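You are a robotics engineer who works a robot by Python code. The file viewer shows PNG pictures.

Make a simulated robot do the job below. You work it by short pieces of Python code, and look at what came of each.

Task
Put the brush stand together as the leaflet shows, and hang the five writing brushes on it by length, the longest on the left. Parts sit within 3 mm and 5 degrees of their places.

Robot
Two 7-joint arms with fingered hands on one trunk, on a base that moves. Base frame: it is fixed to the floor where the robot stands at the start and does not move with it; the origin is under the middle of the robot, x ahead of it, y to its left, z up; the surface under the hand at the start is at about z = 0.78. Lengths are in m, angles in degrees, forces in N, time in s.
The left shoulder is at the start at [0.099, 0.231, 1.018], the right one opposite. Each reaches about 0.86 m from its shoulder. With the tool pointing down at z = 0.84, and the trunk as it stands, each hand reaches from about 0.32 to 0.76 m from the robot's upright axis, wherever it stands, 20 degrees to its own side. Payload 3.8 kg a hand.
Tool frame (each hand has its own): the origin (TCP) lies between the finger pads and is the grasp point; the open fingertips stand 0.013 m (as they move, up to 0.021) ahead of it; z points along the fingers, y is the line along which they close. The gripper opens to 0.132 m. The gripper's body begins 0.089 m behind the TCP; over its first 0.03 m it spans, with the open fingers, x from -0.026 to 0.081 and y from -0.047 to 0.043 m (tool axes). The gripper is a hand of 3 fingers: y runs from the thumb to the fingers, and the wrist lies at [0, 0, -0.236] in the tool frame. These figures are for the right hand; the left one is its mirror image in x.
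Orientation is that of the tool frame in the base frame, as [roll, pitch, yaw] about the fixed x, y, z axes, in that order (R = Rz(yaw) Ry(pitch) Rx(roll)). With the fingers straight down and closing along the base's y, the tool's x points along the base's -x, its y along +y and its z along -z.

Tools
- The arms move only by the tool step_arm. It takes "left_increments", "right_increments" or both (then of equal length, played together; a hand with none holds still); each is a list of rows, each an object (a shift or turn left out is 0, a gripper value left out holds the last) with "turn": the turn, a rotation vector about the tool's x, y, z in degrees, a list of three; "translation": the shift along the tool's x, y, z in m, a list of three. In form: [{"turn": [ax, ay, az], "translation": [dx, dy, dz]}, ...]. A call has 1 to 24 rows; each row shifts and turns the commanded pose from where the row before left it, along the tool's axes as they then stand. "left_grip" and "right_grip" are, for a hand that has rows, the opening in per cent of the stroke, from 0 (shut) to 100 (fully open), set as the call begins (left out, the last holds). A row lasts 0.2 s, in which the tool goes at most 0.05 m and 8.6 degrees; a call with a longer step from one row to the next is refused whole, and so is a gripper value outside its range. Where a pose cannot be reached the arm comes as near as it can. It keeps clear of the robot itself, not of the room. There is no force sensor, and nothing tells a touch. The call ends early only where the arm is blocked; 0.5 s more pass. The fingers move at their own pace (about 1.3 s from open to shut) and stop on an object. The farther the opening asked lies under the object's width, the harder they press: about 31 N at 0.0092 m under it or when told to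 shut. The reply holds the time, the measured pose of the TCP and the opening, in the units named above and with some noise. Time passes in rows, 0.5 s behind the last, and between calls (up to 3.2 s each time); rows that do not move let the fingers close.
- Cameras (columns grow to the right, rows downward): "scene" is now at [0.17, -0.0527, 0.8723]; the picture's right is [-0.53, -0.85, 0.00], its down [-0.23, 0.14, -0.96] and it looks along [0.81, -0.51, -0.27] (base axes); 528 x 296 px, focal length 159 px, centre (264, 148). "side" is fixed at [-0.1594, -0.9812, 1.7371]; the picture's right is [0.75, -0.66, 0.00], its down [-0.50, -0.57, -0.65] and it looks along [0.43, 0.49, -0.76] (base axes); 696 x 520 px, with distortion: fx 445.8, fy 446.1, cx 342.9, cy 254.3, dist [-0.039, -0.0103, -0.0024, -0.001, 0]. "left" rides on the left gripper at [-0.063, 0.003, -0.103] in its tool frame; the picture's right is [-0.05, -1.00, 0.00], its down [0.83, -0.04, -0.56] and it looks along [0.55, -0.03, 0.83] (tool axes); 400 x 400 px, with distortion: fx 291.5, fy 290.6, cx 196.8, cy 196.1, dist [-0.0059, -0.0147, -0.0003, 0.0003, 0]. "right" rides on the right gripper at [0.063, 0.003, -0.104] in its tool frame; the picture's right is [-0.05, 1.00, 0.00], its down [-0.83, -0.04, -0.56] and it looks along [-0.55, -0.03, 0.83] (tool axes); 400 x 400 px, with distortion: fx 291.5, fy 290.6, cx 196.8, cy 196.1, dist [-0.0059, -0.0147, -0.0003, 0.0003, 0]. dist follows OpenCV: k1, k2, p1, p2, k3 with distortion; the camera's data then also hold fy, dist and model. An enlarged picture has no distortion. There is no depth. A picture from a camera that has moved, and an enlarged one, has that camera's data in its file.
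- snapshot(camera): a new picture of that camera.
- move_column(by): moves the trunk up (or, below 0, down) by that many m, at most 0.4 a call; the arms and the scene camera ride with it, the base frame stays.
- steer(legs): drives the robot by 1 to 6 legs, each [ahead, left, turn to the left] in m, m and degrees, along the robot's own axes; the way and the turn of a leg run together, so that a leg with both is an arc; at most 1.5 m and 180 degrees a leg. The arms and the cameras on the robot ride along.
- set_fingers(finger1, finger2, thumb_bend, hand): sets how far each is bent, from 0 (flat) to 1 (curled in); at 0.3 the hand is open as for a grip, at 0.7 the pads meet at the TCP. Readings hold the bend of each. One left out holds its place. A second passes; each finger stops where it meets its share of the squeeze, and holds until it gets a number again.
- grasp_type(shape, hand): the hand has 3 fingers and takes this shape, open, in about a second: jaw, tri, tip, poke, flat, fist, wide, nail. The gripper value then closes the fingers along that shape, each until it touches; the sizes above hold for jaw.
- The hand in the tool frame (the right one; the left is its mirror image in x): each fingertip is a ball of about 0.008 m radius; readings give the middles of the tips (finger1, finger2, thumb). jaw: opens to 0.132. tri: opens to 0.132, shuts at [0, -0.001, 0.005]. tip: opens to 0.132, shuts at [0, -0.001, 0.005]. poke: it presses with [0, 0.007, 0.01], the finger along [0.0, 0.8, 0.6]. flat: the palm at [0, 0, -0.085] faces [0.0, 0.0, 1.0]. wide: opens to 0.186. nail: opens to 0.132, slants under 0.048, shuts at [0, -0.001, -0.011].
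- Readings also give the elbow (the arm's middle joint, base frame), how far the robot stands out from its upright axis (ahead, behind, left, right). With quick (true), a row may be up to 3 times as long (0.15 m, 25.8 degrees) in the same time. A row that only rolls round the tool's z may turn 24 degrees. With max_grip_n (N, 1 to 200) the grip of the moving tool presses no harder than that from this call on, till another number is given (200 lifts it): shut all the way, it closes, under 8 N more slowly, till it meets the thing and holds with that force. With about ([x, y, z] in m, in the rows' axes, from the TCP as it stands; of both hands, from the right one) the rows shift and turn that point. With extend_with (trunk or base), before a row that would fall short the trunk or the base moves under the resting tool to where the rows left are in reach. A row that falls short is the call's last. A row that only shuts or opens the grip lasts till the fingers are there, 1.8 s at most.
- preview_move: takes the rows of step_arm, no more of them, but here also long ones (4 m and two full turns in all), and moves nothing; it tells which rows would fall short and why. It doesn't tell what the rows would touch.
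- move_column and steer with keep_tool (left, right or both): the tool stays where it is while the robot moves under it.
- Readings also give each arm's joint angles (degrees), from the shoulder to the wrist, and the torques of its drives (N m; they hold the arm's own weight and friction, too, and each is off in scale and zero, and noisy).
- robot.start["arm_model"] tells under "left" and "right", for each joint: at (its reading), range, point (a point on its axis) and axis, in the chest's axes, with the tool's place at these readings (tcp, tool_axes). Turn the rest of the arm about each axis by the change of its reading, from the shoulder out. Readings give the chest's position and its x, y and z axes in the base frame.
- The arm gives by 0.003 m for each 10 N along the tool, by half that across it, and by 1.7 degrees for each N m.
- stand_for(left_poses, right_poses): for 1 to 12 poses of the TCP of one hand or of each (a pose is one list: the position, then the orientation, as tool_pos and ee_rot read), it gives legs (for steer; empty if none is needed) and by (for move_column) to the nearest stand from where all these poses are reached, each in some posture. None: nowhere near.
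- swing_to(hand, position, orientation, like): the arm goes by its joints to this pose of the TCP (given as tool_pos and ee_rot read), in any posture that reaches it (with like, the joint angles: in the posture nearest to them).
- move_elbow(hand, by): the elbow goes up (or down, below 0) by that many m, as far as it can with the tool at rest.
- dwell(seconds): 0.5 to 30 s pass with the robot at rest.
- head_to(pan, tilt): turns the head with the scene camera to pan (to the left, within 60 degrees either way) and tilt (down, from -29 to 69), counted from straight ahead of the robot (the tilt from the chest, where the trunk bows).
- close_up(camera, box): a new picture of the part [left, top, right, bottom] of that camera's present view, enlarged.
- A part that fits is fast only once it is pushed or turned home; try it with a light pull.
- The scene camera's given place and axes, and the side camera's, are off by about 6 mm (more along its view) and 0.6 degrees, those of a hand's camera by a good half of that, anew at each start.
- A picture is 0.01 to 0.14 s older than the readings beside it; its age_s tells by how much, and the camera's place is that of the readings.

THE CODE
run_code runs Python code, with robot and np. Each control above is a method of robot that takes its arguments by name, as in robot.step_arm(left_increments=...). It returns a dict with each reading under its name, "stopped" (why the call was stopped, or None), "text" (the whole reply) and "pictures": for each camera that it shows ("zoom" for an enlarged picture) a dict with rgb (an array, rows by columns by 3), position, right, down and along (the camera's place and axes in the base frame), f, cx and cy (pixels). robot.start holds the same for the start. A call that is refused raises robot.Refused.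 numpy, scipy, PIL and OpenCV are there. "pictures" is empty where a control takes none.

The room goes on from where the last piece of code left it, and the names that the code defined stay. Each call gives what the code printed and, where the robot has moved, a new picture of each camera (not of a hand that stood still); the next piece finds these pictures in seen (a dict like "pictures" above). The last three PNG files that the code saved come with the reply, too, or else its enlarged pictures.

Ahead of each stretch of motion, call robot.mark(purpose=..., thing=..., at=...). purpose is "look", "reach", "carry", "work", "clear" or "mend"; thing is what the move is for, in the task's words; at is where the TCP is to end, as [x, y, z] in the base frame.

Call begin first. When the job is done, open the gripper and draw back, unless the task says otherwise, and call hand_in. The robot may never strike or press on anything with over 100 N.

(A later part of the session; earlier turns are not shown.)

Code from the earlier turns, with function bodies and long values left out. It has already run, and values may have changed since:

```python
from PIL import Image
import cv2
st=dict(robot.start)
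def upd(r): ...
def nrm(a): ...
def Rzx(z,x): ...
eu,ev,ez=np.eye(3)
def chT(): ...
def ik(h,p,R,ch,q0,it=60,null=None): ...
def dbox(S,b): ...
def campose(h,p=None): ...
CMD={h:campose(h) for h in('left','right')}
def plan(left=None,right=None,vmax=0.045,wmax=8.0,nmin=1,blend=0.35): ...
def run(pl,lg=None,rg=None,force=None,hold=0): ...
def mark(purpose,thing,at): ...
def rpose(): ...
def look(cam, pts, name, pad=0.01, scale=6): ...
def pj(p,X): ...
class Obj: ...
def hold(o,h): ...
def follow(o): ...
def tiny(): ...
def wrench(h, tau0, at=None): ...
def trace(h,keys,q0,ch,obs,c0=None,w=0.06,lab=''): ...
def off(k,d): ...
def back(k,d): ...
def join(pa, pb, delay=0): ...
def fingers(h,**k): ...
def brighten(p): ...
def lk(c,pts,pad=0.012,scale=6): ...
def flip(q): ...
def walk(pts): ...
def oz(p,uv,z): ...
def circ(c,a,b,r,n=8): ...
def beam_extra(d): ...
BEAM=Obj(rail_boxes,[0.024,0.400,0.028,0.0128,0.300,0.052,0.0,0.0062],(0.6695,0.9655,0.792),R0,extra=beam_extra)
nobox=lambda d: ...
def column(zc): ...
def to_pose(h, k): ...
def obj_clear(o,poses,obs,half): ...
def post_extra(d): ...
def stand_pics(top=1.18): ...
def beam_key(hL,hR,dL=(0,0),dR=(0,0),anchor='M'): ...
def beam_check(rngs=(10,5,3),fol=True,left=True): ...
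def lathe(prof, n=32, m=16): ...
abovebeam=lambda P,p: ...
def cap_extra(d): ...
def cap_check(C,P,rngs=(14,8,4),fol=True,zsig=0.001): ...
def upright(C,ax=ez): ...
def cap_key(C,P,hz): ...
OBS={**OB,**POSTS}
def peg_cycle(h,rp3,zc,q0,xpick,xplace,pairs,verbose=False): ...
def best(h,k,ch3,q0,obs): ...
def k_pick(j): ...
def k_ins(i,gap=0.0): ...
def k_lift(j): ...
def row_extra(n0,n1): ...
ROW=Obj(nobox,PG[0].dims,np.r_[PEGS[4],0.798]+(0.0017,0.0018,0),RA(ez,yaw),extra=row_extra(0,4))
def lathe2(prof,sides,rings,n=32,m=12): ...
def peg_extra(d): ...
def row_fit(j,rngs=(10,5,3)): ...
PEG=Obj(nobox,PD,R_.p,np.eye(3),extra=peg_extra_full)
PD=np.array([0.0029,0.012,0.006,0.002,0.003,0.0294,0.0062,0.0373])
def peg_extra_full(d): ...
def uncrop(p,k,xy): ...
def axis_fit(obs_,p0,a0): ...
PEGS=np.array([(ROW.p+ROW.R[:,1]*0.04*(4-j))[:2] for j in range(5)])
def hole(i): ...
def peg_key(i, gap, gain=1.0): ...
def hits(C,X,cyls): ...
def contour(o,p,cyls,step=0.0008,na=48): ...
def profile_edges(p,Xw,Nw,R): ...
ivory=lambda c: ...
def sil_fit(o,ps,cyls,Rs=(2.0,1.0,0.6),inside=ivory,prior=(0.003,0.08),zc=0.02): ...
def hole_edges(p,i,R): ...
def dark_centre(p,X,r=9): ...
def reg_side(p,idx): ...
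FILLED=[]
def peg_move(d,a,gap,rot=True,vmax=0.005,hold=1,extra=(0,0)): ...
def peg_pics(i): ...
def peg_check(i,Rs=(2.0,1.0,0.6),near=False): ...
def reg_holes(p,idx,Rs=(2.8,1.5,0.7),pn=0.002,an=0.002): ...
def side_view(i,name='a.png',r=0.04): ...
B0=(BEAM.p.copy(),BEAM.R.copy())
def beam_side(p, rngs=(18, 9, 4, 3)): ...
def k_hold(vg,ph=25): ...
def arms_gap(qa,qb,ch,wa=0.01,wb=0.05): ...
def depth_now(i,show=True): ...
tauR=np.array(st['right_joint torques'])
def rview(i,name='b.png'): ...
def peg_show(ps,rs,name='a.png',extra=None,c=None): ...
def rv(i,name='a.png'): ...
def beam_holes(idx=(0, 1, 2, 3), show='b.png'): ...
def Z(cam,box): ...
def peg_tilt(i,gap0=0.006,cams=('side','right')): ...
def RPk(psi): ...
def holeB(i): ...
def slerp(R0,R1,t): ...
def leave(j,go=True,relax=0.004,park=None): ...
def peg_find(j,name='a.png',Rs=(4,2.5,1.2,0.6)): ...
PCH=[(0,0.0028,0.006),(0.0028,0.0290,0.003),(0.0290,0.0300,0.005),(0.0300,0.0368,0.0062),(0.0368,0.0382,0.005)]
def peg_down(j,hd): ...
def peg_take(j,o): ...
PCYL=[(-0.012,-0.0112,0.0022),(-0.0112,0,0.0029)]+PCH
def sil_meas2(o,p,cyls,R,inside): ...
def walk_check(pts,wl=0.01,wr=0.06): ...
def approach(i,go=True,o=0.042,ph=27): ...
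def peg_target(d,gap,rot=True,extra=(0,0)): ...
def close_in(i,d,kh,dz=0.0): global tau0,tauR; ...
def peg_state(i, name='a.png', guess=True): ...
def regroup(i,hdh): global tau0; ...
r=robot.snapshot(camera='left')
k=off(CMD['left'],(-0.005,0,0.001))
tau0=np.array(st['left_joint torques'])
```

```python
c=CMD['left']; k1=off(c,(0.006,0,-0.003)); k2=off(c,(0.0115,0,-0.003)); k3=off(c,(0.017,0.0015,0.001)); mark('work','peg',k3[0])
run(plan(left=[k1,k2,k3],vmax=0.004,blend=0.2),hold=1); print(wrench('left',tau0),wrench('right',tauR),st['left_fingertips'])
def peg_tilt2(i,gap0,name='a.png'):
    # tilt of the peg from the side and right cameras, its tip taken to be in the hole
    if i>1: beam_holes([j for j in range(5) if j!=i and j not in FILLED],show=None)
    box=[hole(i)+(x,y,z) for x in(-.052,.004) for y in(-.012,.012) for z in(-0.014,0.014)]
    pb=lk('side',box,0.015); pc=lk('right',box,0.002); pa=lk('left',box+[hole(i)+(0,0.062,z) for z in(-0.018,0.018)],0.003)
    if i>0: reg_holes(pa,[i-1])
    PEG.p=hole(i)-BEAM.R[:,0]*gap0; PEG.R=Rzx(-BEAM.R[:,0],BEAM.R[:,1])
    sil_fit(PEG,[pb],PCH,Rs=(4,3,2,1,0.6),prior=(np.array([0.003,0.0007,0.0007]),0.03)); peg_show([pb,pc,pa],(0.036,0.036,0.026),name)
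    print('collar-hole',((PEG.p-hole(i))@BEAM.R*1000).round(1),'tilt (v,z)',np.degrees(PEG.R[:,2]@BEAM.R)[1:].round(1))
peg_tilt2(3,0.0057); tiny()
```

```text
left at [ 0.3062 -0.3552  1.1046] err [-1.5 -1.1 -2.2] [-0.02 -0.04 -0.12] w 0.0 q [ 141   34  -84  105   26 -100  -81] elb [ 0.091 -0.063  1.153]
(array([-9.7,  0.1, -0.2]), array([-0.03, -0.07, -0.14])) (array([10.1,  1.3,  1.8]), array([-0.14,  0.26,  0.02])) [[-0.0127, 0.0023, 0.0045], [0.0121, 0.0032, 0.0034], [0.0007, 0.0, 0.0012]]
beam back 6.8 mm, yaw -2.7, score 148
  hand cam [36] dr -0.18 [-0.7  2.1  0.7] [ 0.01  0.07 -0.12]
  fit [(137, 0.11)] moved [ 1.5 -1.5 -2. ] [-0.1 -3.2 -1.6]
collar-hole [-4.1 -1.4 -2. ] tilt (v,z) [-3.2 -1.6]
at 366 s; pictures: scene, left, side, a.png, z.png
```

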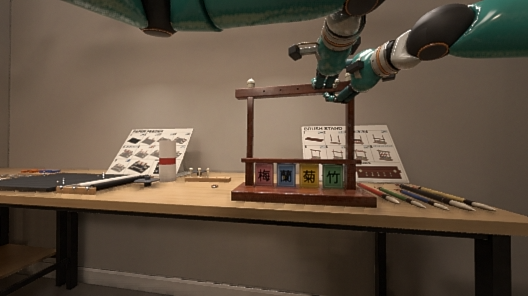

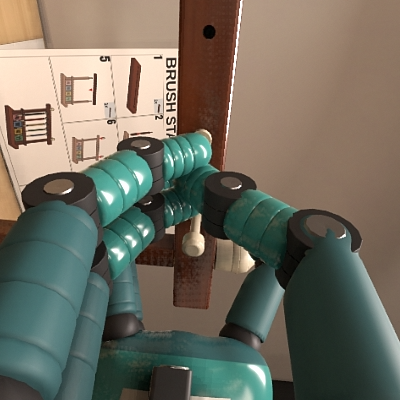

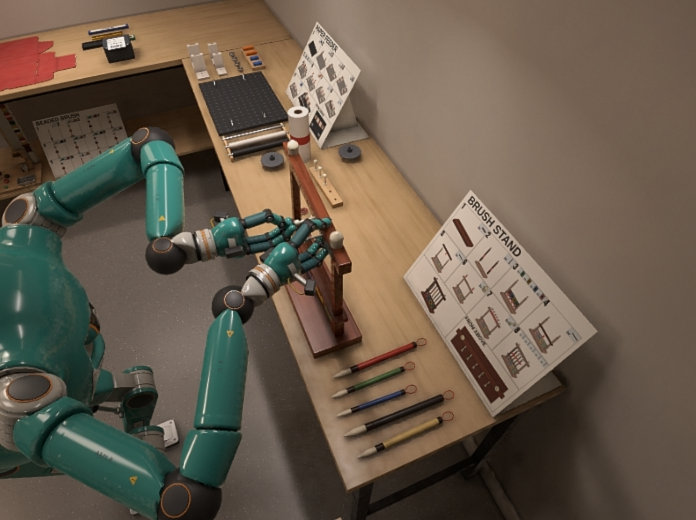

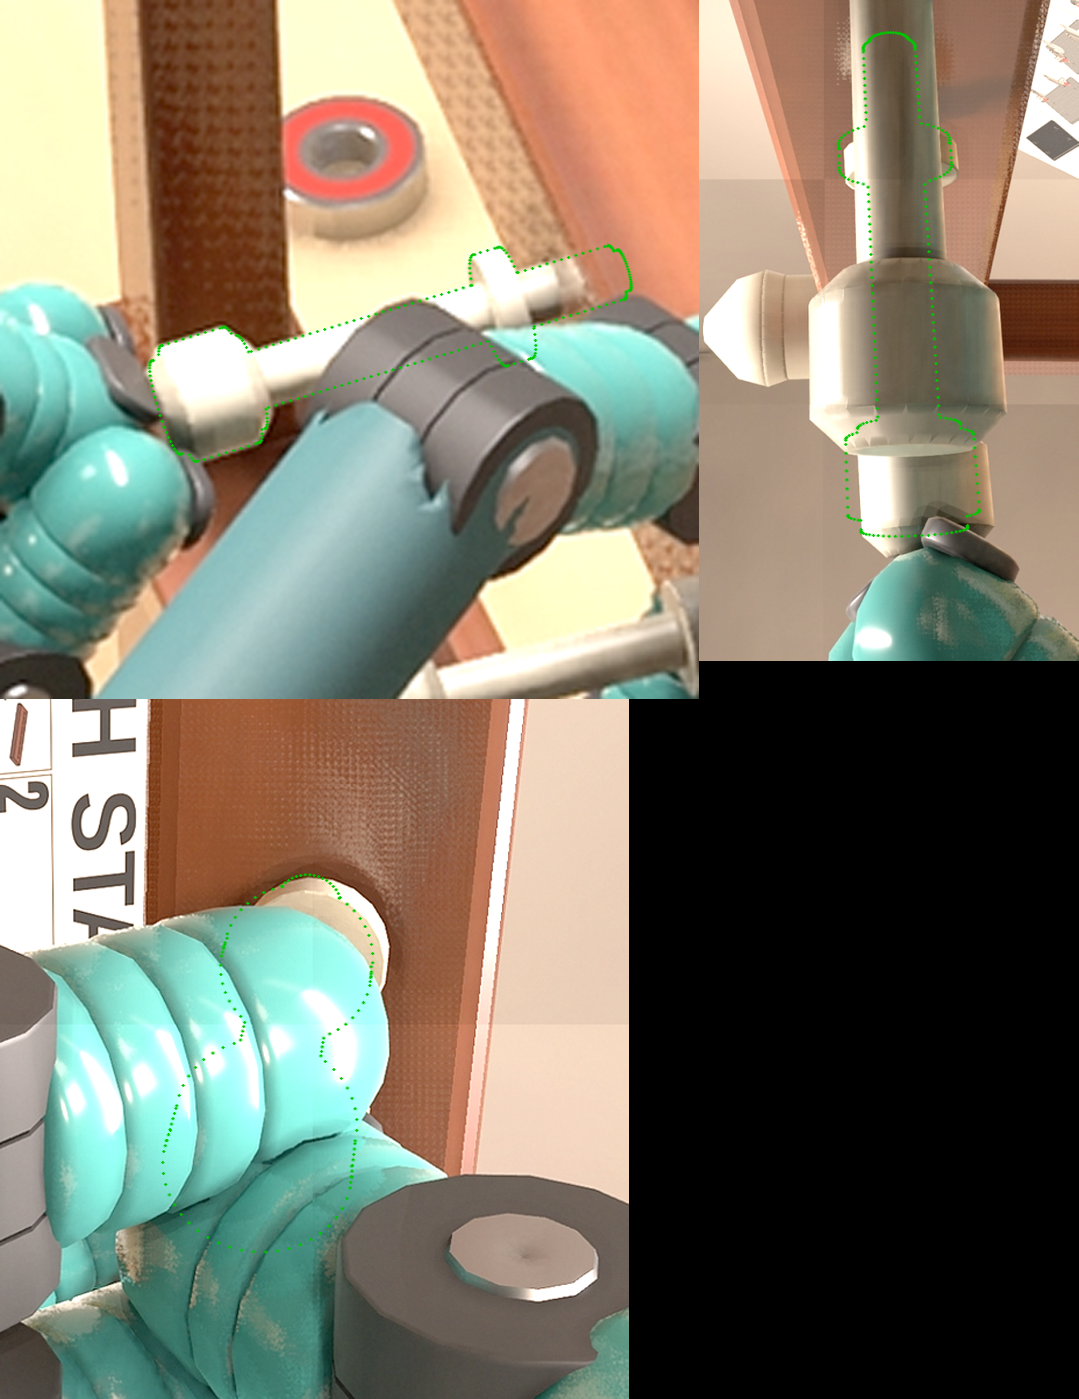

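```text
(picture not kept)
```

```python
c=CMD['left']; k1=off(c,(0.001,0.0024,0.0026)); k2=off(c,(0.007,0.0024,0.0026)); mark('work','peg',k2[0])
run(plan(left=[k1,k2],vmax=0.002,blend=0.3),hold=1); print(wrench('left',tau0),wrench('right',tauR),st['left_fingertips'])
peg_tilt2(3,0.001); tiny()
```

```text
left at [ 0.312  -0.3522  1.1088] err [-2.7 -0.5 -0.6] [-0.09 -0.16 -0.25] w 0.0 q [141  35 -83 105  26 -99 -82] elb [ 0.094 -0.062  1.154]
(array([-11.6,  -0.3,   0. ]), array([ 0.03, -0.04, -0.06])) (array([12.5,  1.9,  1.8]), array([-0.18,  0.29,  0.03])) [[-0.0121, 0.0011, 0.0041], [0.0117, 0.0008, 0.0035], [-0.0001, 0.0011, 0.0012]]
beam back 7.5 mm, yaw -2.5, score 140
  hand cam [36] dr -0.28 [-0.8  1.4 -0.3] [ 0.01  0.07 -0.13]
  fit [(128, 0.07)] moved [ 0.8 -0.7 -1.8] [ 0.  -1.   1.6]
collar-hole [-0.2 -0.7 -1.8] tilt (v,z) [-1.   1.6]
at 368 s; pictures: scene, left, side, a.png, z.png
```

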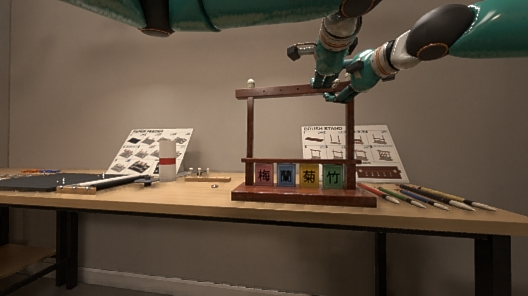

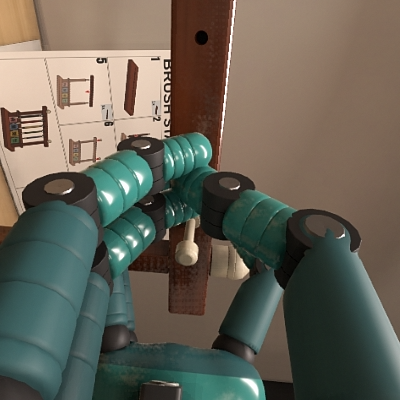

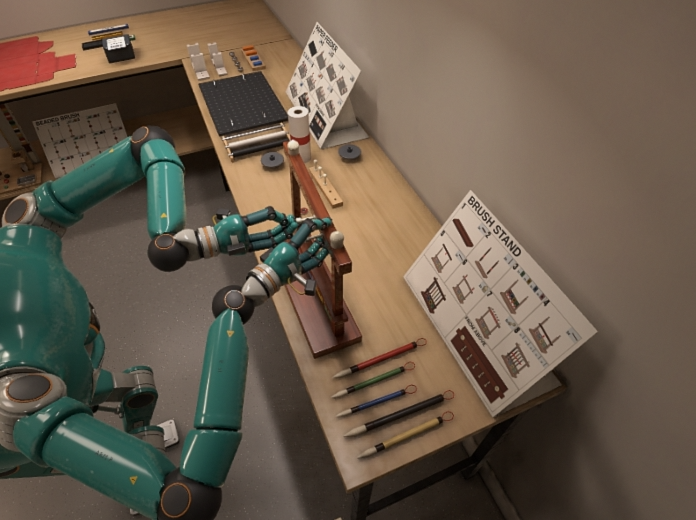

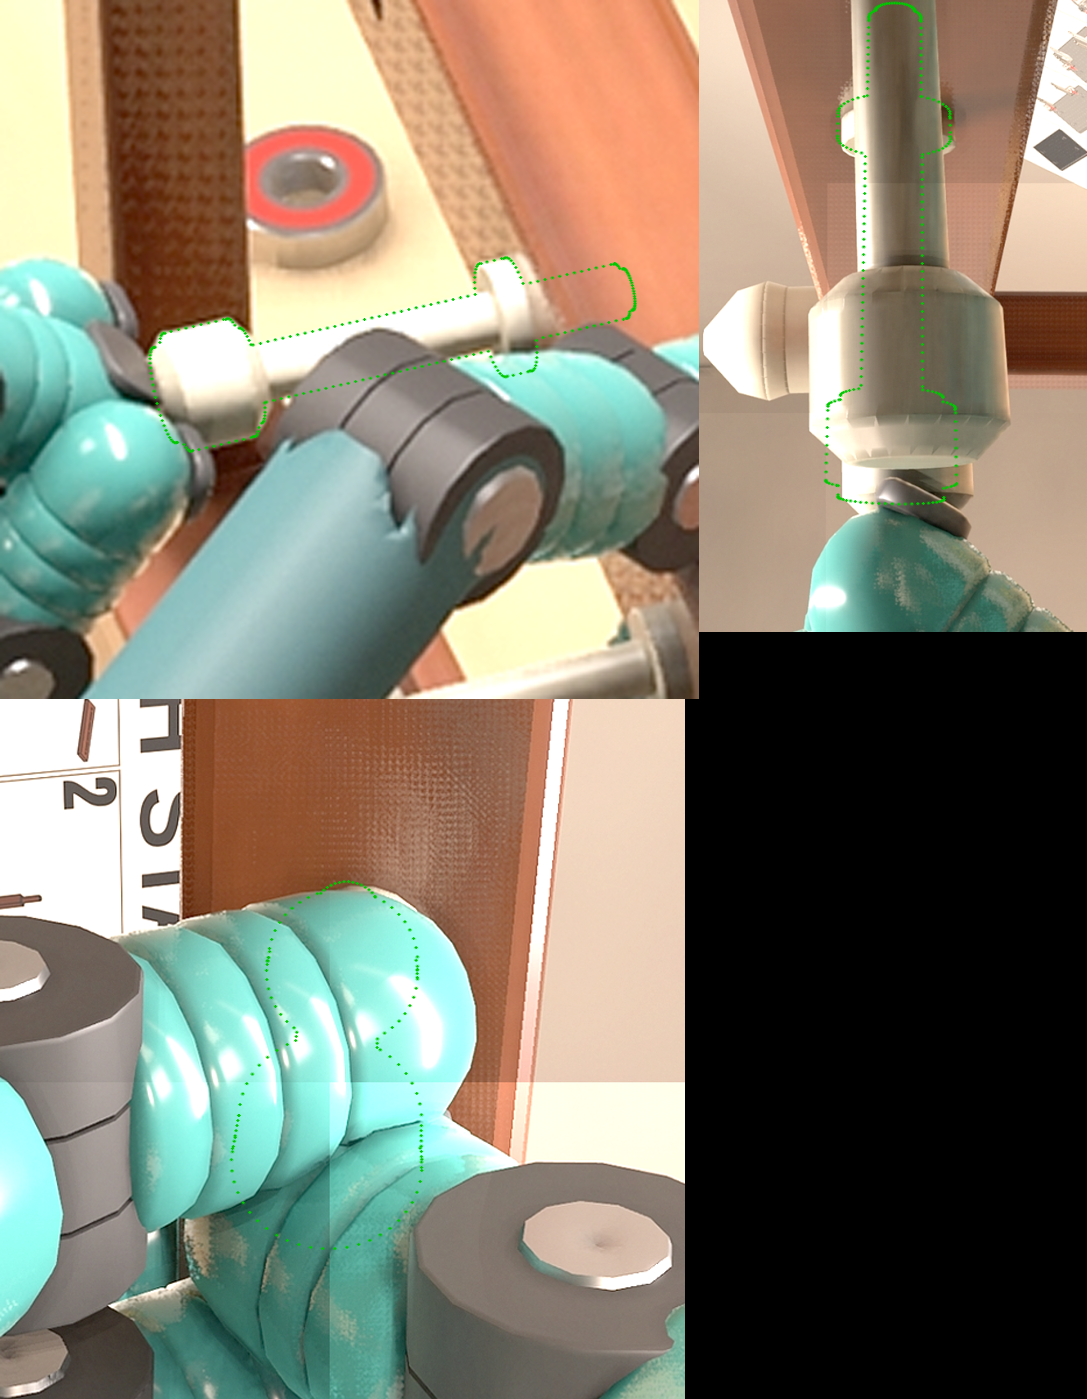

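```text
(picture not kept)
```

```python
k=off(CMD['left'],(0.002,0,0)); mark('work','peg',k[0]); c0=campose('left')[0]
run(plan(left=k,vmax=0.002),hold=1); print(wrench('left',tau0),wrench('right',tauR))
peg_tilt2(3,0.0003); FILLED.append(3)
leave(2,go=False,relax=0.0); tiny()
```

```text
left at [ 0.3133 -0.3535  1.1083] err [-3.4 -1.9 -1.1] [-0.14 -0.1  -0.26] w 0.0 q [141  35 -83 104  26 -99 -82] elb [ 0.091 -0.061  1.151]
(array([-13.2,   0.2,   0.5]), array([ 0.  , -0.14, -0.17])) (array([13.2,  1.8,  1.5]), array([-0.08,  0.21, -0.  ]))
beam back 7.5 mm, yaw -2.5, score 142
  hand cam [36] dr -0.27 [-0.7  2.   0.6] [ 0.01  0.07 -0.12]
  fit [(105, 0.07)] moved [ 0.1 -1.3 -1.8] [-0.  -1.7 -0.6]
collar-hole [-0.1 -1.3 -1.8] tilt (v,z) [-1.7 -0.6]
 left 14 rows q [ 117   76  -77   72   99  -94 -157] elb [0.02 0.17 1.08] min clear 80 stand_beam @7 end 130 margin 11 jump 10 err 0.0
 right 6 rows q [ 69 111 -35 127   2 -32 -74] elb [-0.15 -0.83  1.11] min clear 111 stand_beam @2 end 125 margin 7 jump 6 err 0.0
  walk 0.25 [(79, 'table'), (87, 'stand_beam')]
  walk 0.5 [(73, 'pegs'), (87, 'stand_beam')]
  walk 0.75 [(27, 'pegs'), (80, 'stand_beam')]
  walk 1 [(22, 'pegs'), (92, 'stand_beam')]
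at 374 s; pictures: scene, side, a.png, z.png
```

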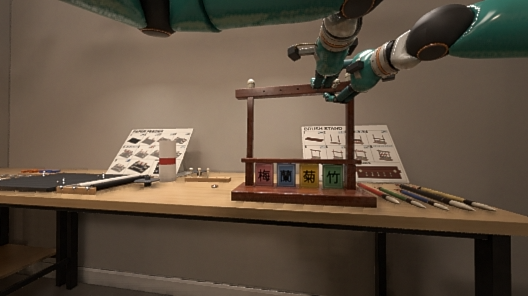

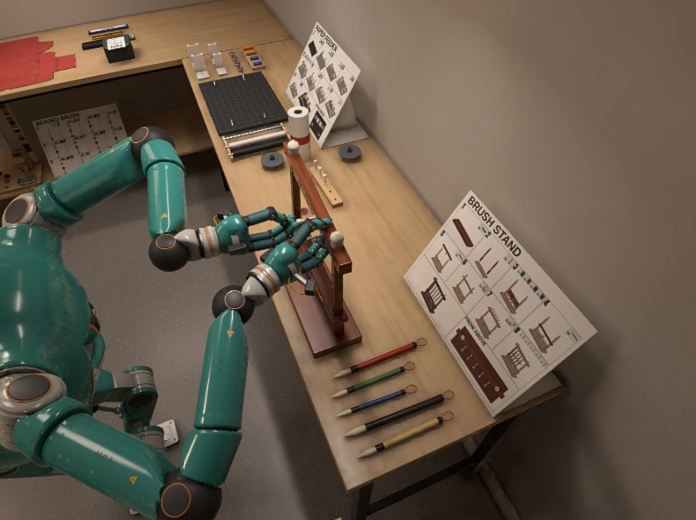

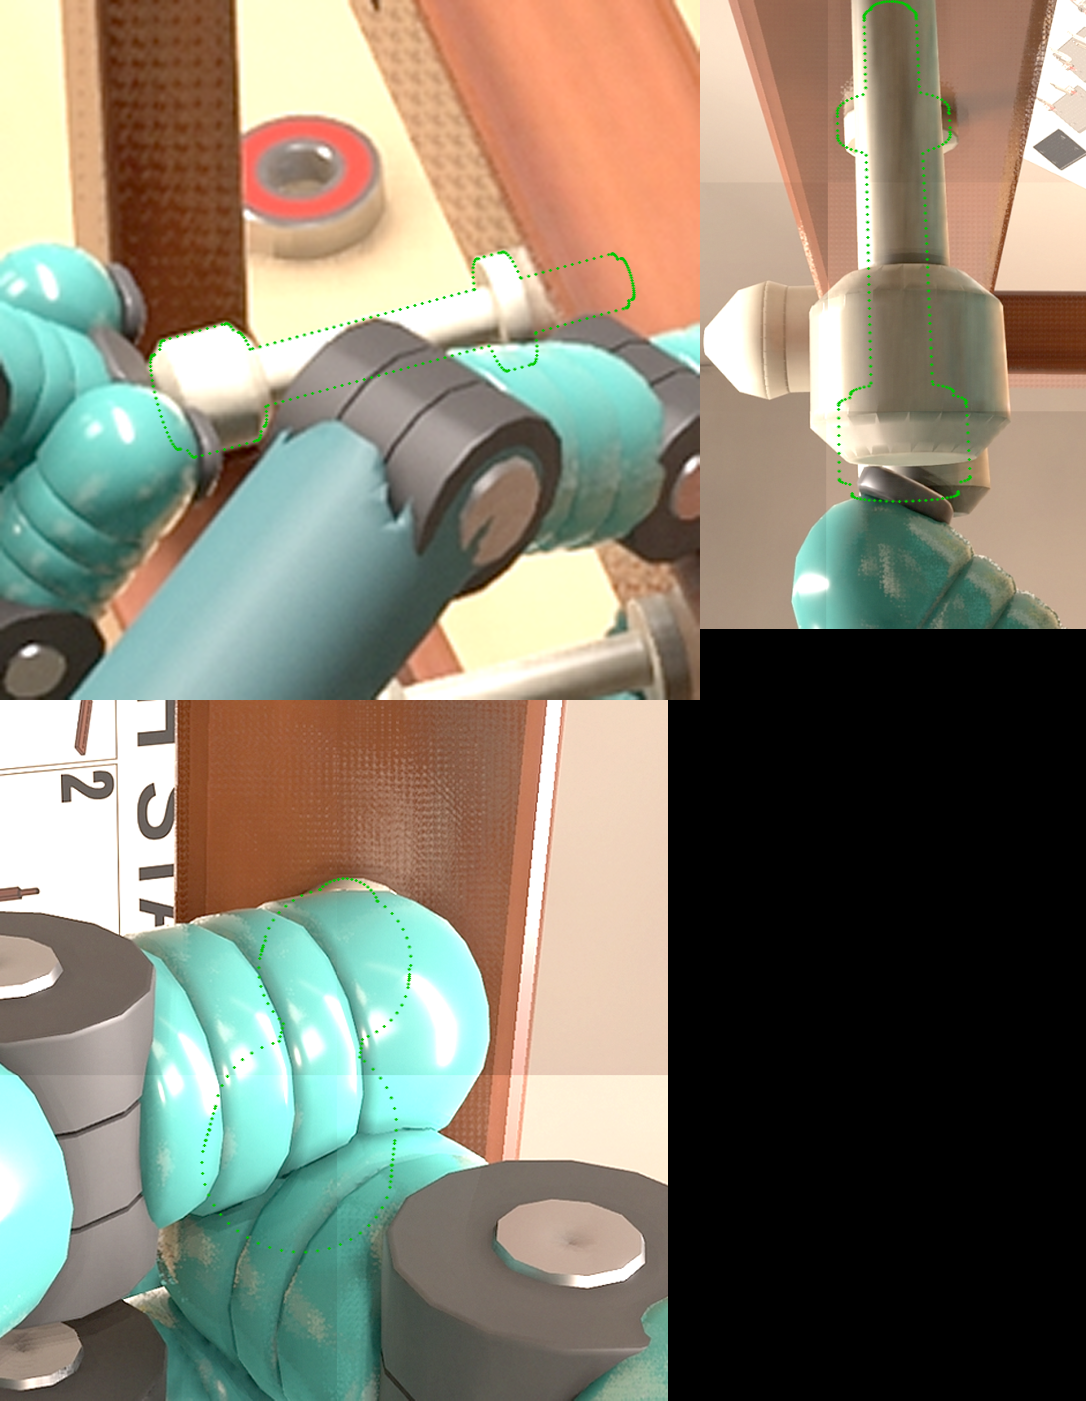

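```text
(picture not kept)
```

```python
leave(2,relax=0.0)
beam_holes((0,1,2))
pp=lk('side',[np.r_[PEGS[0],0.84]+(0.02,0.03,0),np.r_[PEGS[3],0.78]+(-0.02,-0.07,0),np.r_[PEGS[3],0.84]+(0.03,0,0),np.r_[PEGS[0],0.78]+(-0.03,0,0)],0.01)
def holder_pic(n):
    pp=lk('side',[np.r_[PEGS[0],0.84]+(0.02,0.03,0),np.r_[PEGS[3],0.78]+(-0.02,-0.07,0),np.r_[PEGS[3],0.84]+(0.03,0,0),np.r_[PEGS[0],0.78]+(-0.03,0,0)],0.01)
    im=brighten(pp)['rgb'].copy()
    for j in range(n):
        o_=Obj(nobox,PD,np.r_[PEGS[j],ROW.p[2]],np.eye(3))
        for uv in pj(pp,contour(o_,pp,PCH)[0]+o_.p): cv2.circle(im,tuple(int(v*16) for v in uv),8,(0,160,0),-1,cv2.LINE_AA,4)
    Image.fromarray(im).save('c.png')
holder_pic(3)
tgt=[(-0.07,rpose()[1],0)]
if walk_check(tgt,0.022)>0.015:
    mark('reach','peg',np.r_[PEGS[2],0.872]); walk(tgt); print(CMD['left'][0]); o,p,hd=peg_find(2)
```

```text
left 14 rows q [ 117   76  -77   72   99  -94 -157] elb [0.02 0.17 1.08] min clear 80 stand_beam @7 end 130 margin 11 jump 10 err 0.0
 right 6 rows q [ 69 111 -35 127   2 -32 -74] elb [-0.15 -0.83  1.11] min clear 111 stand_beam @2 end 125 margin 7 jump 6 err 0.0
  walk 0.25 [(79, 'table'), (87, 'stand_beam')]
  walk 0.5 [(73, 'pegs'), (87, 'stand_beam')]
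  walk 0.75 [(27, 'pegs'), (80, 'stand_beam')]
  walk 1 [(22, 'pegs'), (92, 'stand_beam')]
left at [ 0.2978 -0.3528  1.1081] err [ 3.1 -1.1 -1.3] [-0.2   0.02  0.11] w 0.0 q [ 141   35  -83  107   27 -102  -81] elb [ 0.096 -0.063  1.158]
right at [ 0.3676 -0.3988  1.1022] err [ 1.4  1.3 -1.3] [ 0.24 -0.17 -0.18] w 0.0272 q [  97   74  -45  117   23  -42 -111] elb [ 0.017 -0.758  1.026]
left at [0.3061 0.0772 0.8704] err [ 0.9  0.3 -1.6] [-0.09  0.36  0.17] w 0.0203 q [ 118   76  -78   71  100  -95 -157] elb [0.024 0.166 1.08 ]
right at [ 0.3202 -0.5997  1.0745] err [ 0.2  0.3 -0.5] [ 0.07 -0.15  0.09] w 0.0594 q [ 71 111 -35 127   3 -32 -75] elb [-0.148 -0.826  1.106]
beam back 0.3 mm, yaw -0.1, score 139
walk clearance {'left': (20, 'pegs'), 'right': (81, 'stand_beam')}
robot [-0.063 -0.292 -0.1  ] chest [-0.009 -0.29   1.017]
[0.5512 0.0734 0.869 ]
  fit [(77, 0.1)] moved [-1.9 -4.1 -0.2] [-0.1  0.2 -0. ]
peg [0.538  0.0728 0.7975] head in the hand frame [ 0.6 13.  38.9]
at 380 s; pictures: scene, right, left, side, b.png, c.png, a.png
```

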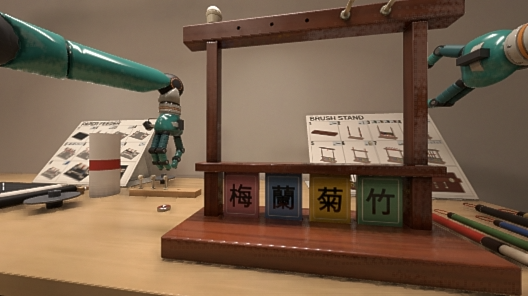

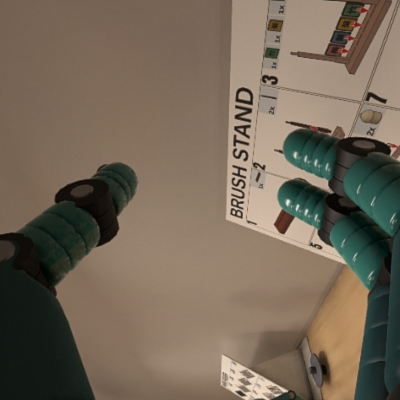

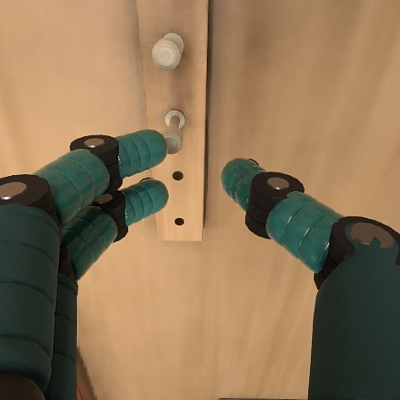

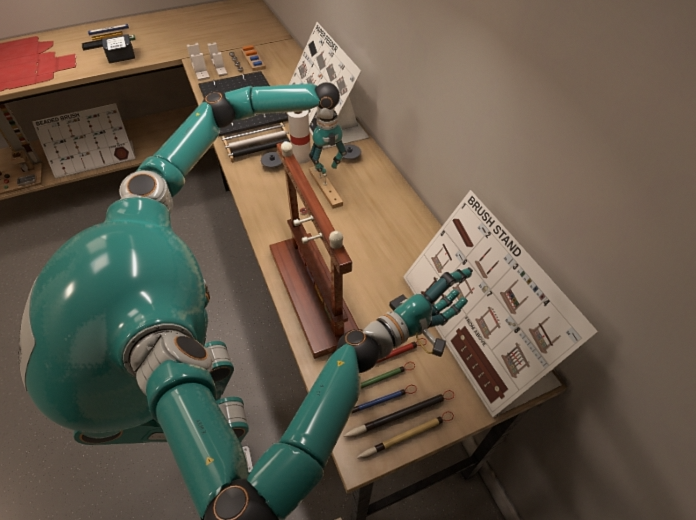

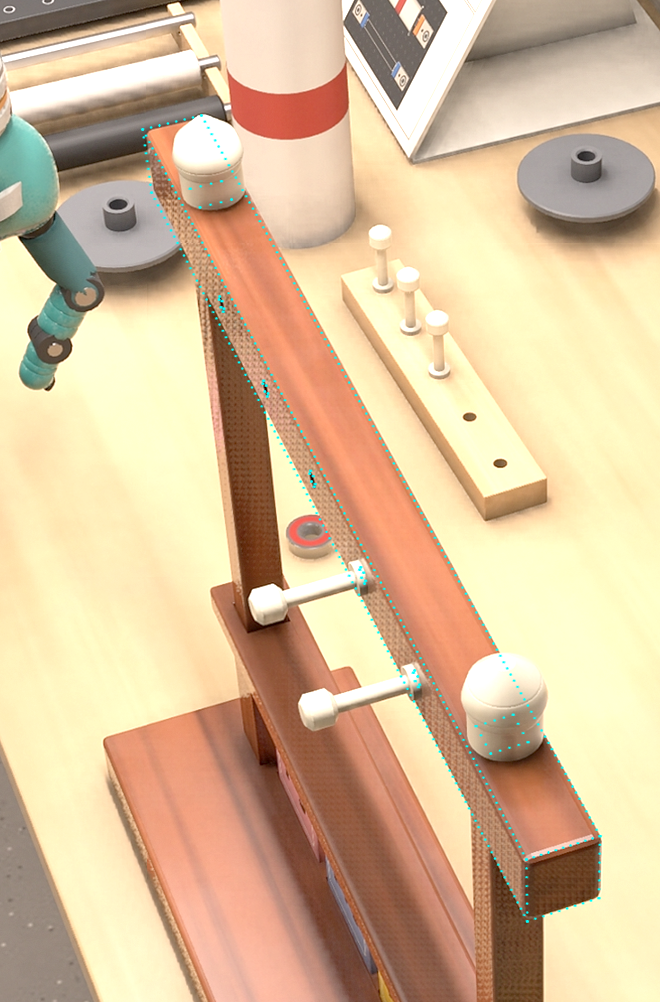

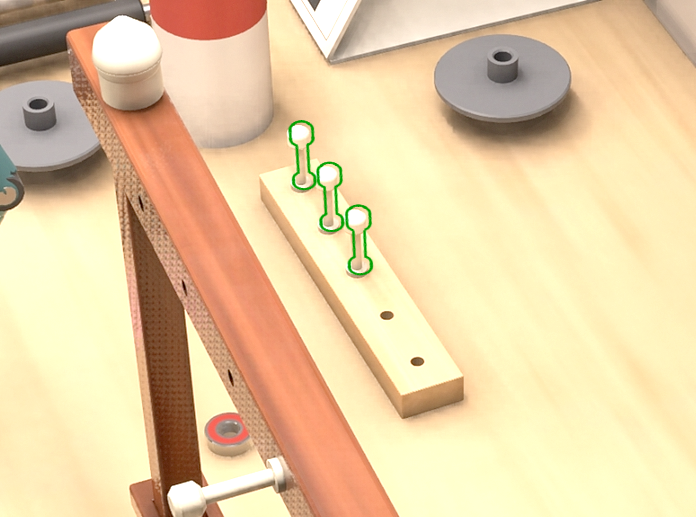

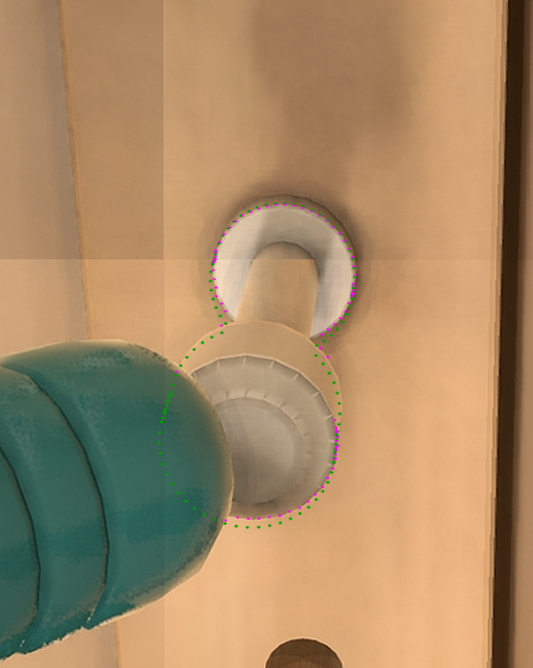

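```python
HT=np.array([0.0013,0.0043,0.0045])
hd=hd+(0,0.0008,0); PEGS[2]=hd[:2].copy(); o,p,hd=peg_down(2,hd); tiny()
```

```text
left at [0.5396 0.0746 0.8365] err [-2.7 -0.3  1.8] [0.04 0.01 0.01] w 0.0203 q [ 114   78  -77   76   99  -90 -155] elb [0.261 0.172 1.067]
  fit [(113, 0.09)] moved [-0.4  0.1 -0.3] [ 0.1  0.  -0. ]
peg [0.5376 0.0736 0.7974] head in the hand frame [1.  2.  6.3]
at 382 s; pictures: scene, left, side, a.png, z.png
```

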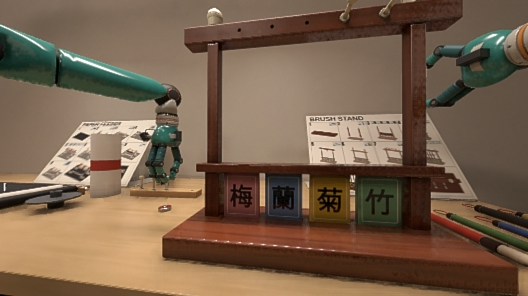

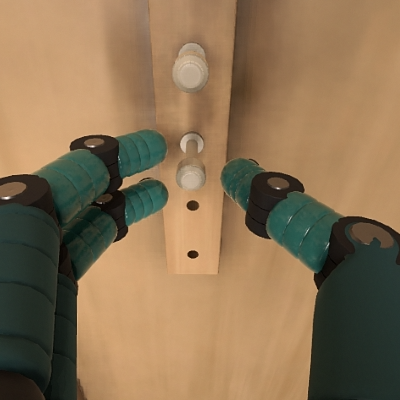

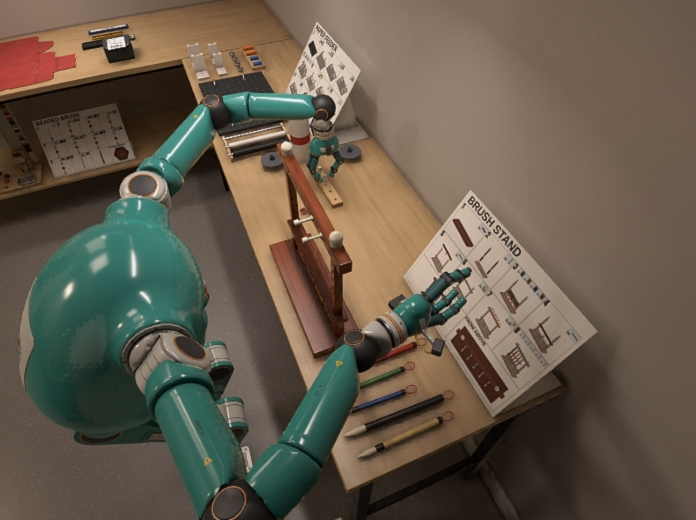

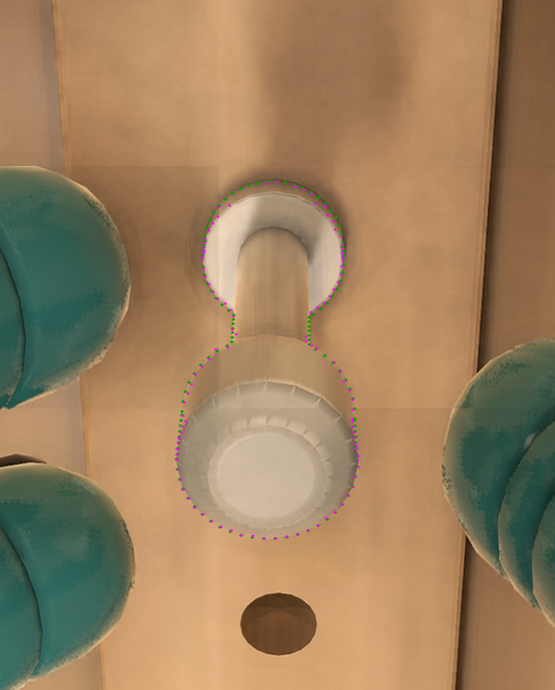

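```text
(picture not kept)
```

```python
k=off(CMD['left'],(0.0027,0,-0.0015)); run(plan(left=k,vmax=0.004),hold=1); o,p,hd=peg_find(2,Rs=(2.5,1.2,0.6)); tiny()
```

```text
left at [0.5435 0.0744 0.8356] err [-1.5 -0.5  2.4] [ 0.01 -0.11 -0.1 ] w 0.0203 q [ 114   77  -77   75   99  -90 -155] elb [0.261 0.171 1.067]
  fit [(112, 0.07)] moved [ 0.5 -0.3 -0.3] [-0.   0.1 -0. ]
peg [0.5385 0.0732 0.7974] head in the hand frame [1.2 5.  5.4]
at 382 s; pictures: scene, side, a.png, z.png
```

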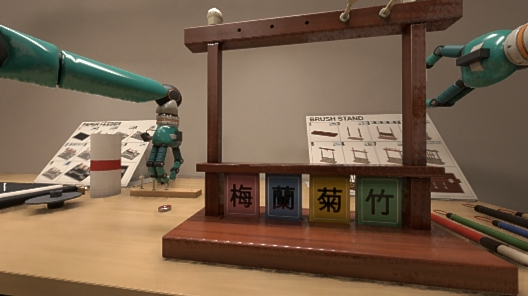

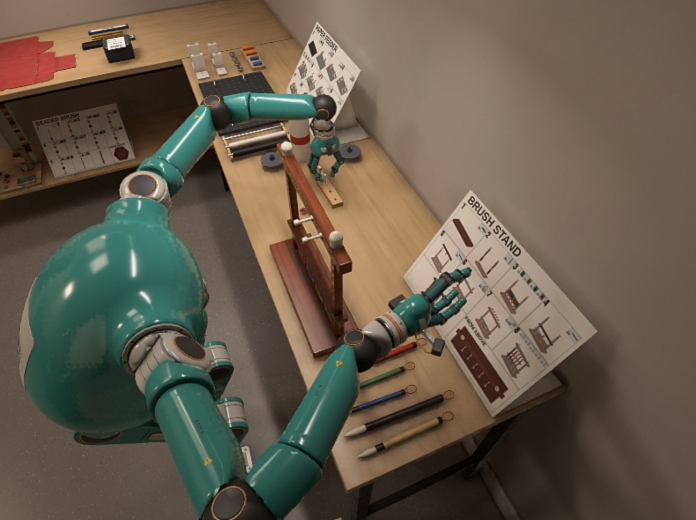

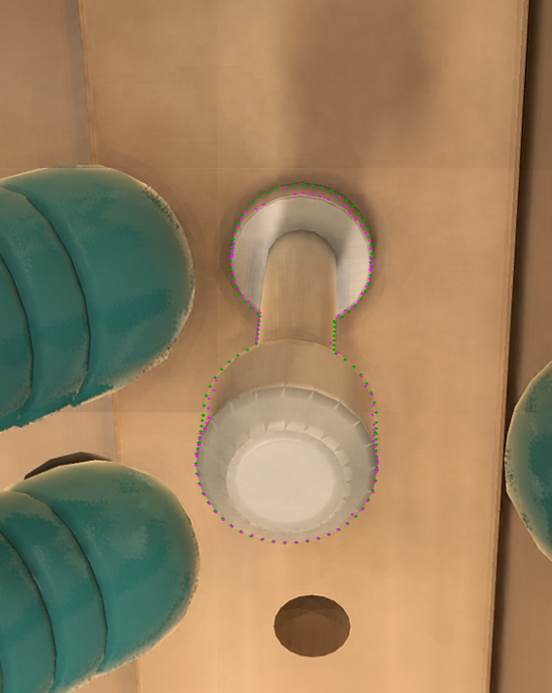

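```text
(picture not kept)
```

```python
def peg_take(j,o):
    fingers('left',finger1=0.699,finger2=0.699,thumb_bend=0.702)
    PEG.p=o.p.copy(); PEG.R=np.eye(3); hold(PEG,'left')
    k=off(CMD['left'],(0,0,0.024)); k2=off(CMD['left'],(0,0,0.062)); mark('carry','peg',k2[0])
    run(plan(left=[k,k2],vmax=0.012),hold=1); return peg_inhand()
def peg_inhand():
    PEG.rel=(np.array([0.002,PEG.rel[0][1],0.0374]),Rzx(nrm(np.array([0,(0.0055-PEG.rel[0][1])/0.034,-1])),eu)); follow(PEG)
    box=[PEG.p+(x,y,z) for x in(-0.012,0.012) for y in(-0.012,0.012) for z in(-0.014,0.04)]
    p=look('left',box,'peg_l',0.003,scale=6); pb=lk('side',box,0.02); ps=lk('scene',box,0.02)
    sil_fit(PEG,[p],PCYL,Rs=(2,1,0.6),inside=lambda c:c[:,1]<=c[:,0]*1.05,prior=(0.001,0.05)); hold(PEG,'left'); print('rel',(PEG.rel[0]*1000).round(1),np.degrees(PEG.rel[1][:,2]).round(1))
    peg_show([p,ps],(0.028,0.05))
    a=PEG.rel[1][:,2]; PEG.rel=(np.array([0.002,PEG.rel[0][1],0.0374]),Rzx(nrm(np.array([-0.012,a[1],-1])),eu))
peg_take(2,o)
BEAM.p,BEAM.R=B0[0].copy(),B0[1].copy()
tgt=[(-0.305,holeB(2)[1]+0.068,0)]
if st['left_gripper_width']>0.004 and walk_check(tgt)>0.03:
    mark('carry','peg',hole(2)-(0.06,0,0)); walk(tgt); kh=approach(2,go=False)
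tiny()
```

```text
tips [[-0.0122, 0.0095, 0.0062], [0.0118, 0.0095, 0.0058], [-0.0003, -0.0104, 0.0049]] w 0.0079 [0.68, 0.69, 0.7]
left at [0.5429 0.0742 0.8964] err [-2.1 -0.7  1.2] [ 0.03 -0.11 -0.03] w 0.0069 q [ 120   77  -75   72   99  -98 -156] elb [0.262 0.171 1.086]
  fit [(85, 0.06)] moved [ 0.5 -0.7  0. ] [-1.1  0.6 -0. ]
rel [ 2.7  4.4 37.4] [ -0.6   1.9 -57.3]
walk clearance {'left': (47, 'pegs'), 'right': (38, 'stand_beam')}
robot [-0.314 -0.234  0.   ] chest [-0.257 -0.234  1.017]
 left 14 rows q [ 142   35  -84  106   25 -101  -81] elb [ 0.09 -0.01  1.15] min clear 95 caps @13 end 95 margin 10 jump 11 err 0.1
 right 6 rows q [  92   82  -38  126   27  -43 -110] elb [-0.02 -0.73  1.03] min clear 67 caps @5 end 67 margin 12 jump 10 err 0.0
peg clearance (np.float64(0.00703188219104768), 'stand_beam', 13)
arms gap 0.03369018050591424 0.026838463327447954
at 387 s; pictures: scene, right, left, side, a.png, z.png
```

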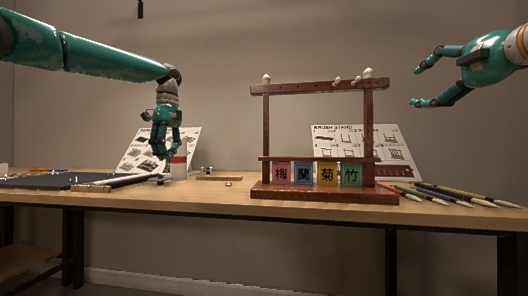

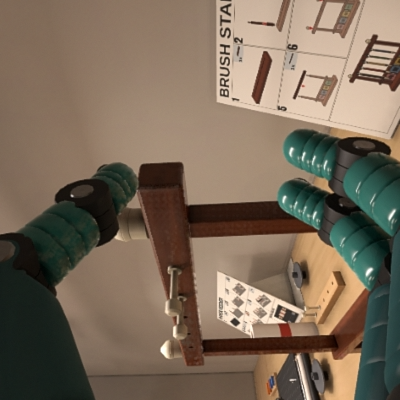

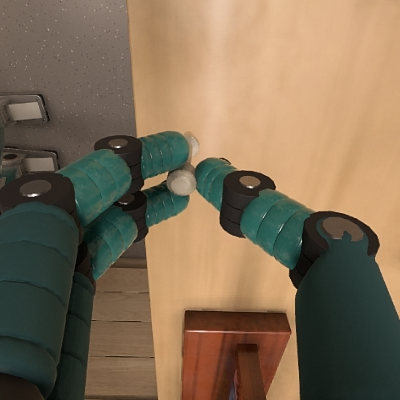

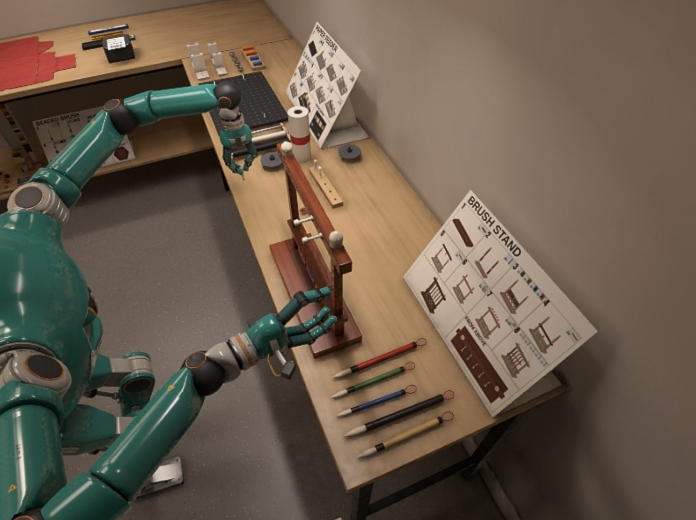

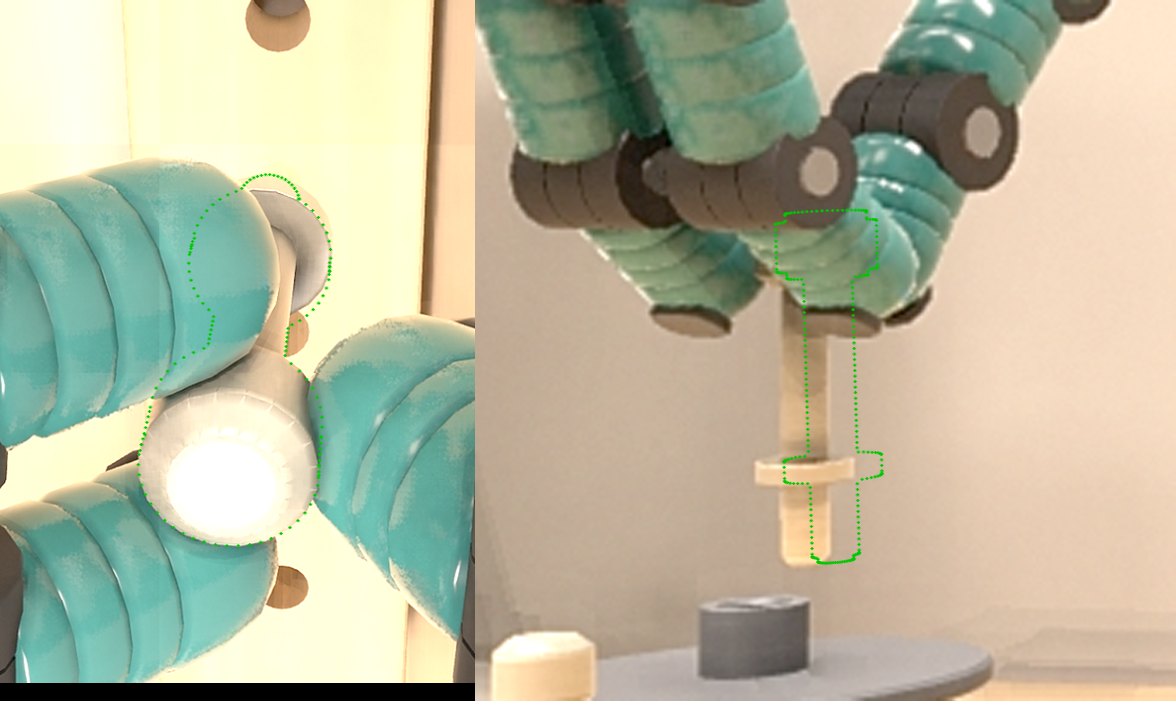

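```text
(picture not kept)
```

```python
def approach(i,go=True,o=0.042,ph=27):
    global tau0,tauR
    ch=chT(); qL=np.array(st['left_joint angles'],float); qR=np.array(st['right_joint angles'],float)
    k=peg_key(i,0.012); c=CMD['left']; kM=(np.array([0.255,(c[0][1]+k[0][1])/2,1.03]),slerp(c[1],k[1],0.55)); k2=(k[0]+(-0.02,0.03,0),k[1])
    kh=off(k_hold(hole(i)[1]-o,ph),(-0.001,0,-0.0005)); r2=back(kh,0.045); r1=(np.array([0.295,-0.47,1.10]),slerp(CMD['right'][1],kh[1],0.5))
    rk=[r1,back(kh,0.08),r2,kh]
    q1=trace('left',[kM,k2,k],qL,ch,OBS,w=0.01); q2=trace('right',rk[:-1],qR,ch,OBS,w=0.06); q3=ik('right',*kh,ch,q2,it=40)[0]
    pl=plan(left=[kM,k2,k]); print('peg clearance',min((dbox(np.r_[p+R@(PEG.rel[0]-0.012*PEG.rel[1][:,2]),0.003][None],b).min(),n,m) for n,b in OBS.items() for m,(p,R) in enumerate(pl['left'])))
    print('arms gap',arms_gap(q1,q3,ch,0.01,0.06),arms_gap(ik('left',*off(k,(0.022,0,0)),ch,q1,it=40)[0],q3,ch,0.022,0.03))
    if go:
        mark('carry','peg',k[0]); r=run(join(pl,plan(right=rk,vmax=0.028),delay=3),hold=1)
    return kh
kh=approach(2)
pr=lk('right',[hole(2)+(x,y,z) for x in(-0.06,0.03) for y in(-0.11,0.01) for z in(-0.04,0.04)],0.003,scale=2)
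Image.fromarray(BEAM.show(brighten(pr),col=(0,255,255))).save('b.png')
d,a=peg_check(2,Rs=(3,2,1,0.6)); tiny()
```

```text
left 14 rows q [ 142   35  -84  107   25 -101  -81] elb [ 0.09 -0.01  1.15] min clear 97 caps @13 end 97 margin 10 jump 11 err 0.1
 right 6 rows q [  92   81  -38  125   27  -43 -111] elb [-0.02 -0.73  1.02] min clear 64 caps @5 end 64 margin 12 jump 10 err 0.0
peg clearance (np.float64(0.009031843351713045), 'stand_beam', 13)
arms gap 0.03030999273526371 0.027645602926420532
left at [ 0.2968 -0.3029  1.1106] err [0.1 0.  1. ] [-0.04 -0.13  0.13] w 0.0068 q [ 142   35  -83  106   24 -101  -82] elb [ 0.089 -0.01   1.147]
right at [ 0.3647 -0.3473  1.1039] err [-0.5  0.9  0.9] [-0.02  0.03  0.12] w 0.0594 q [  98   74  -44  116   26  -42 -115] elb [ 0.013 -0.704  1.016]
  hand cam [36, 18] dr -0.32 [-0.5  1.7 -1.2] [ 0.01  0.09 -0.18]
  side 1 [[0.0, -0.0]] [ 0.7 -2.  -0.2]
  fit [(78, 0.09), (49, 0.13)] moved [ 4.6 -1.6  0.4] [ 0.2 -3.5 -1.6]
tip - hole [-7.8  1.   0.8] axis (v,z) deg [3.6 1.7] rel [ 3.7  3.9 42. ]
at 391 s; pictures: scene, right, left, side, b.png, a.png, z.png
```

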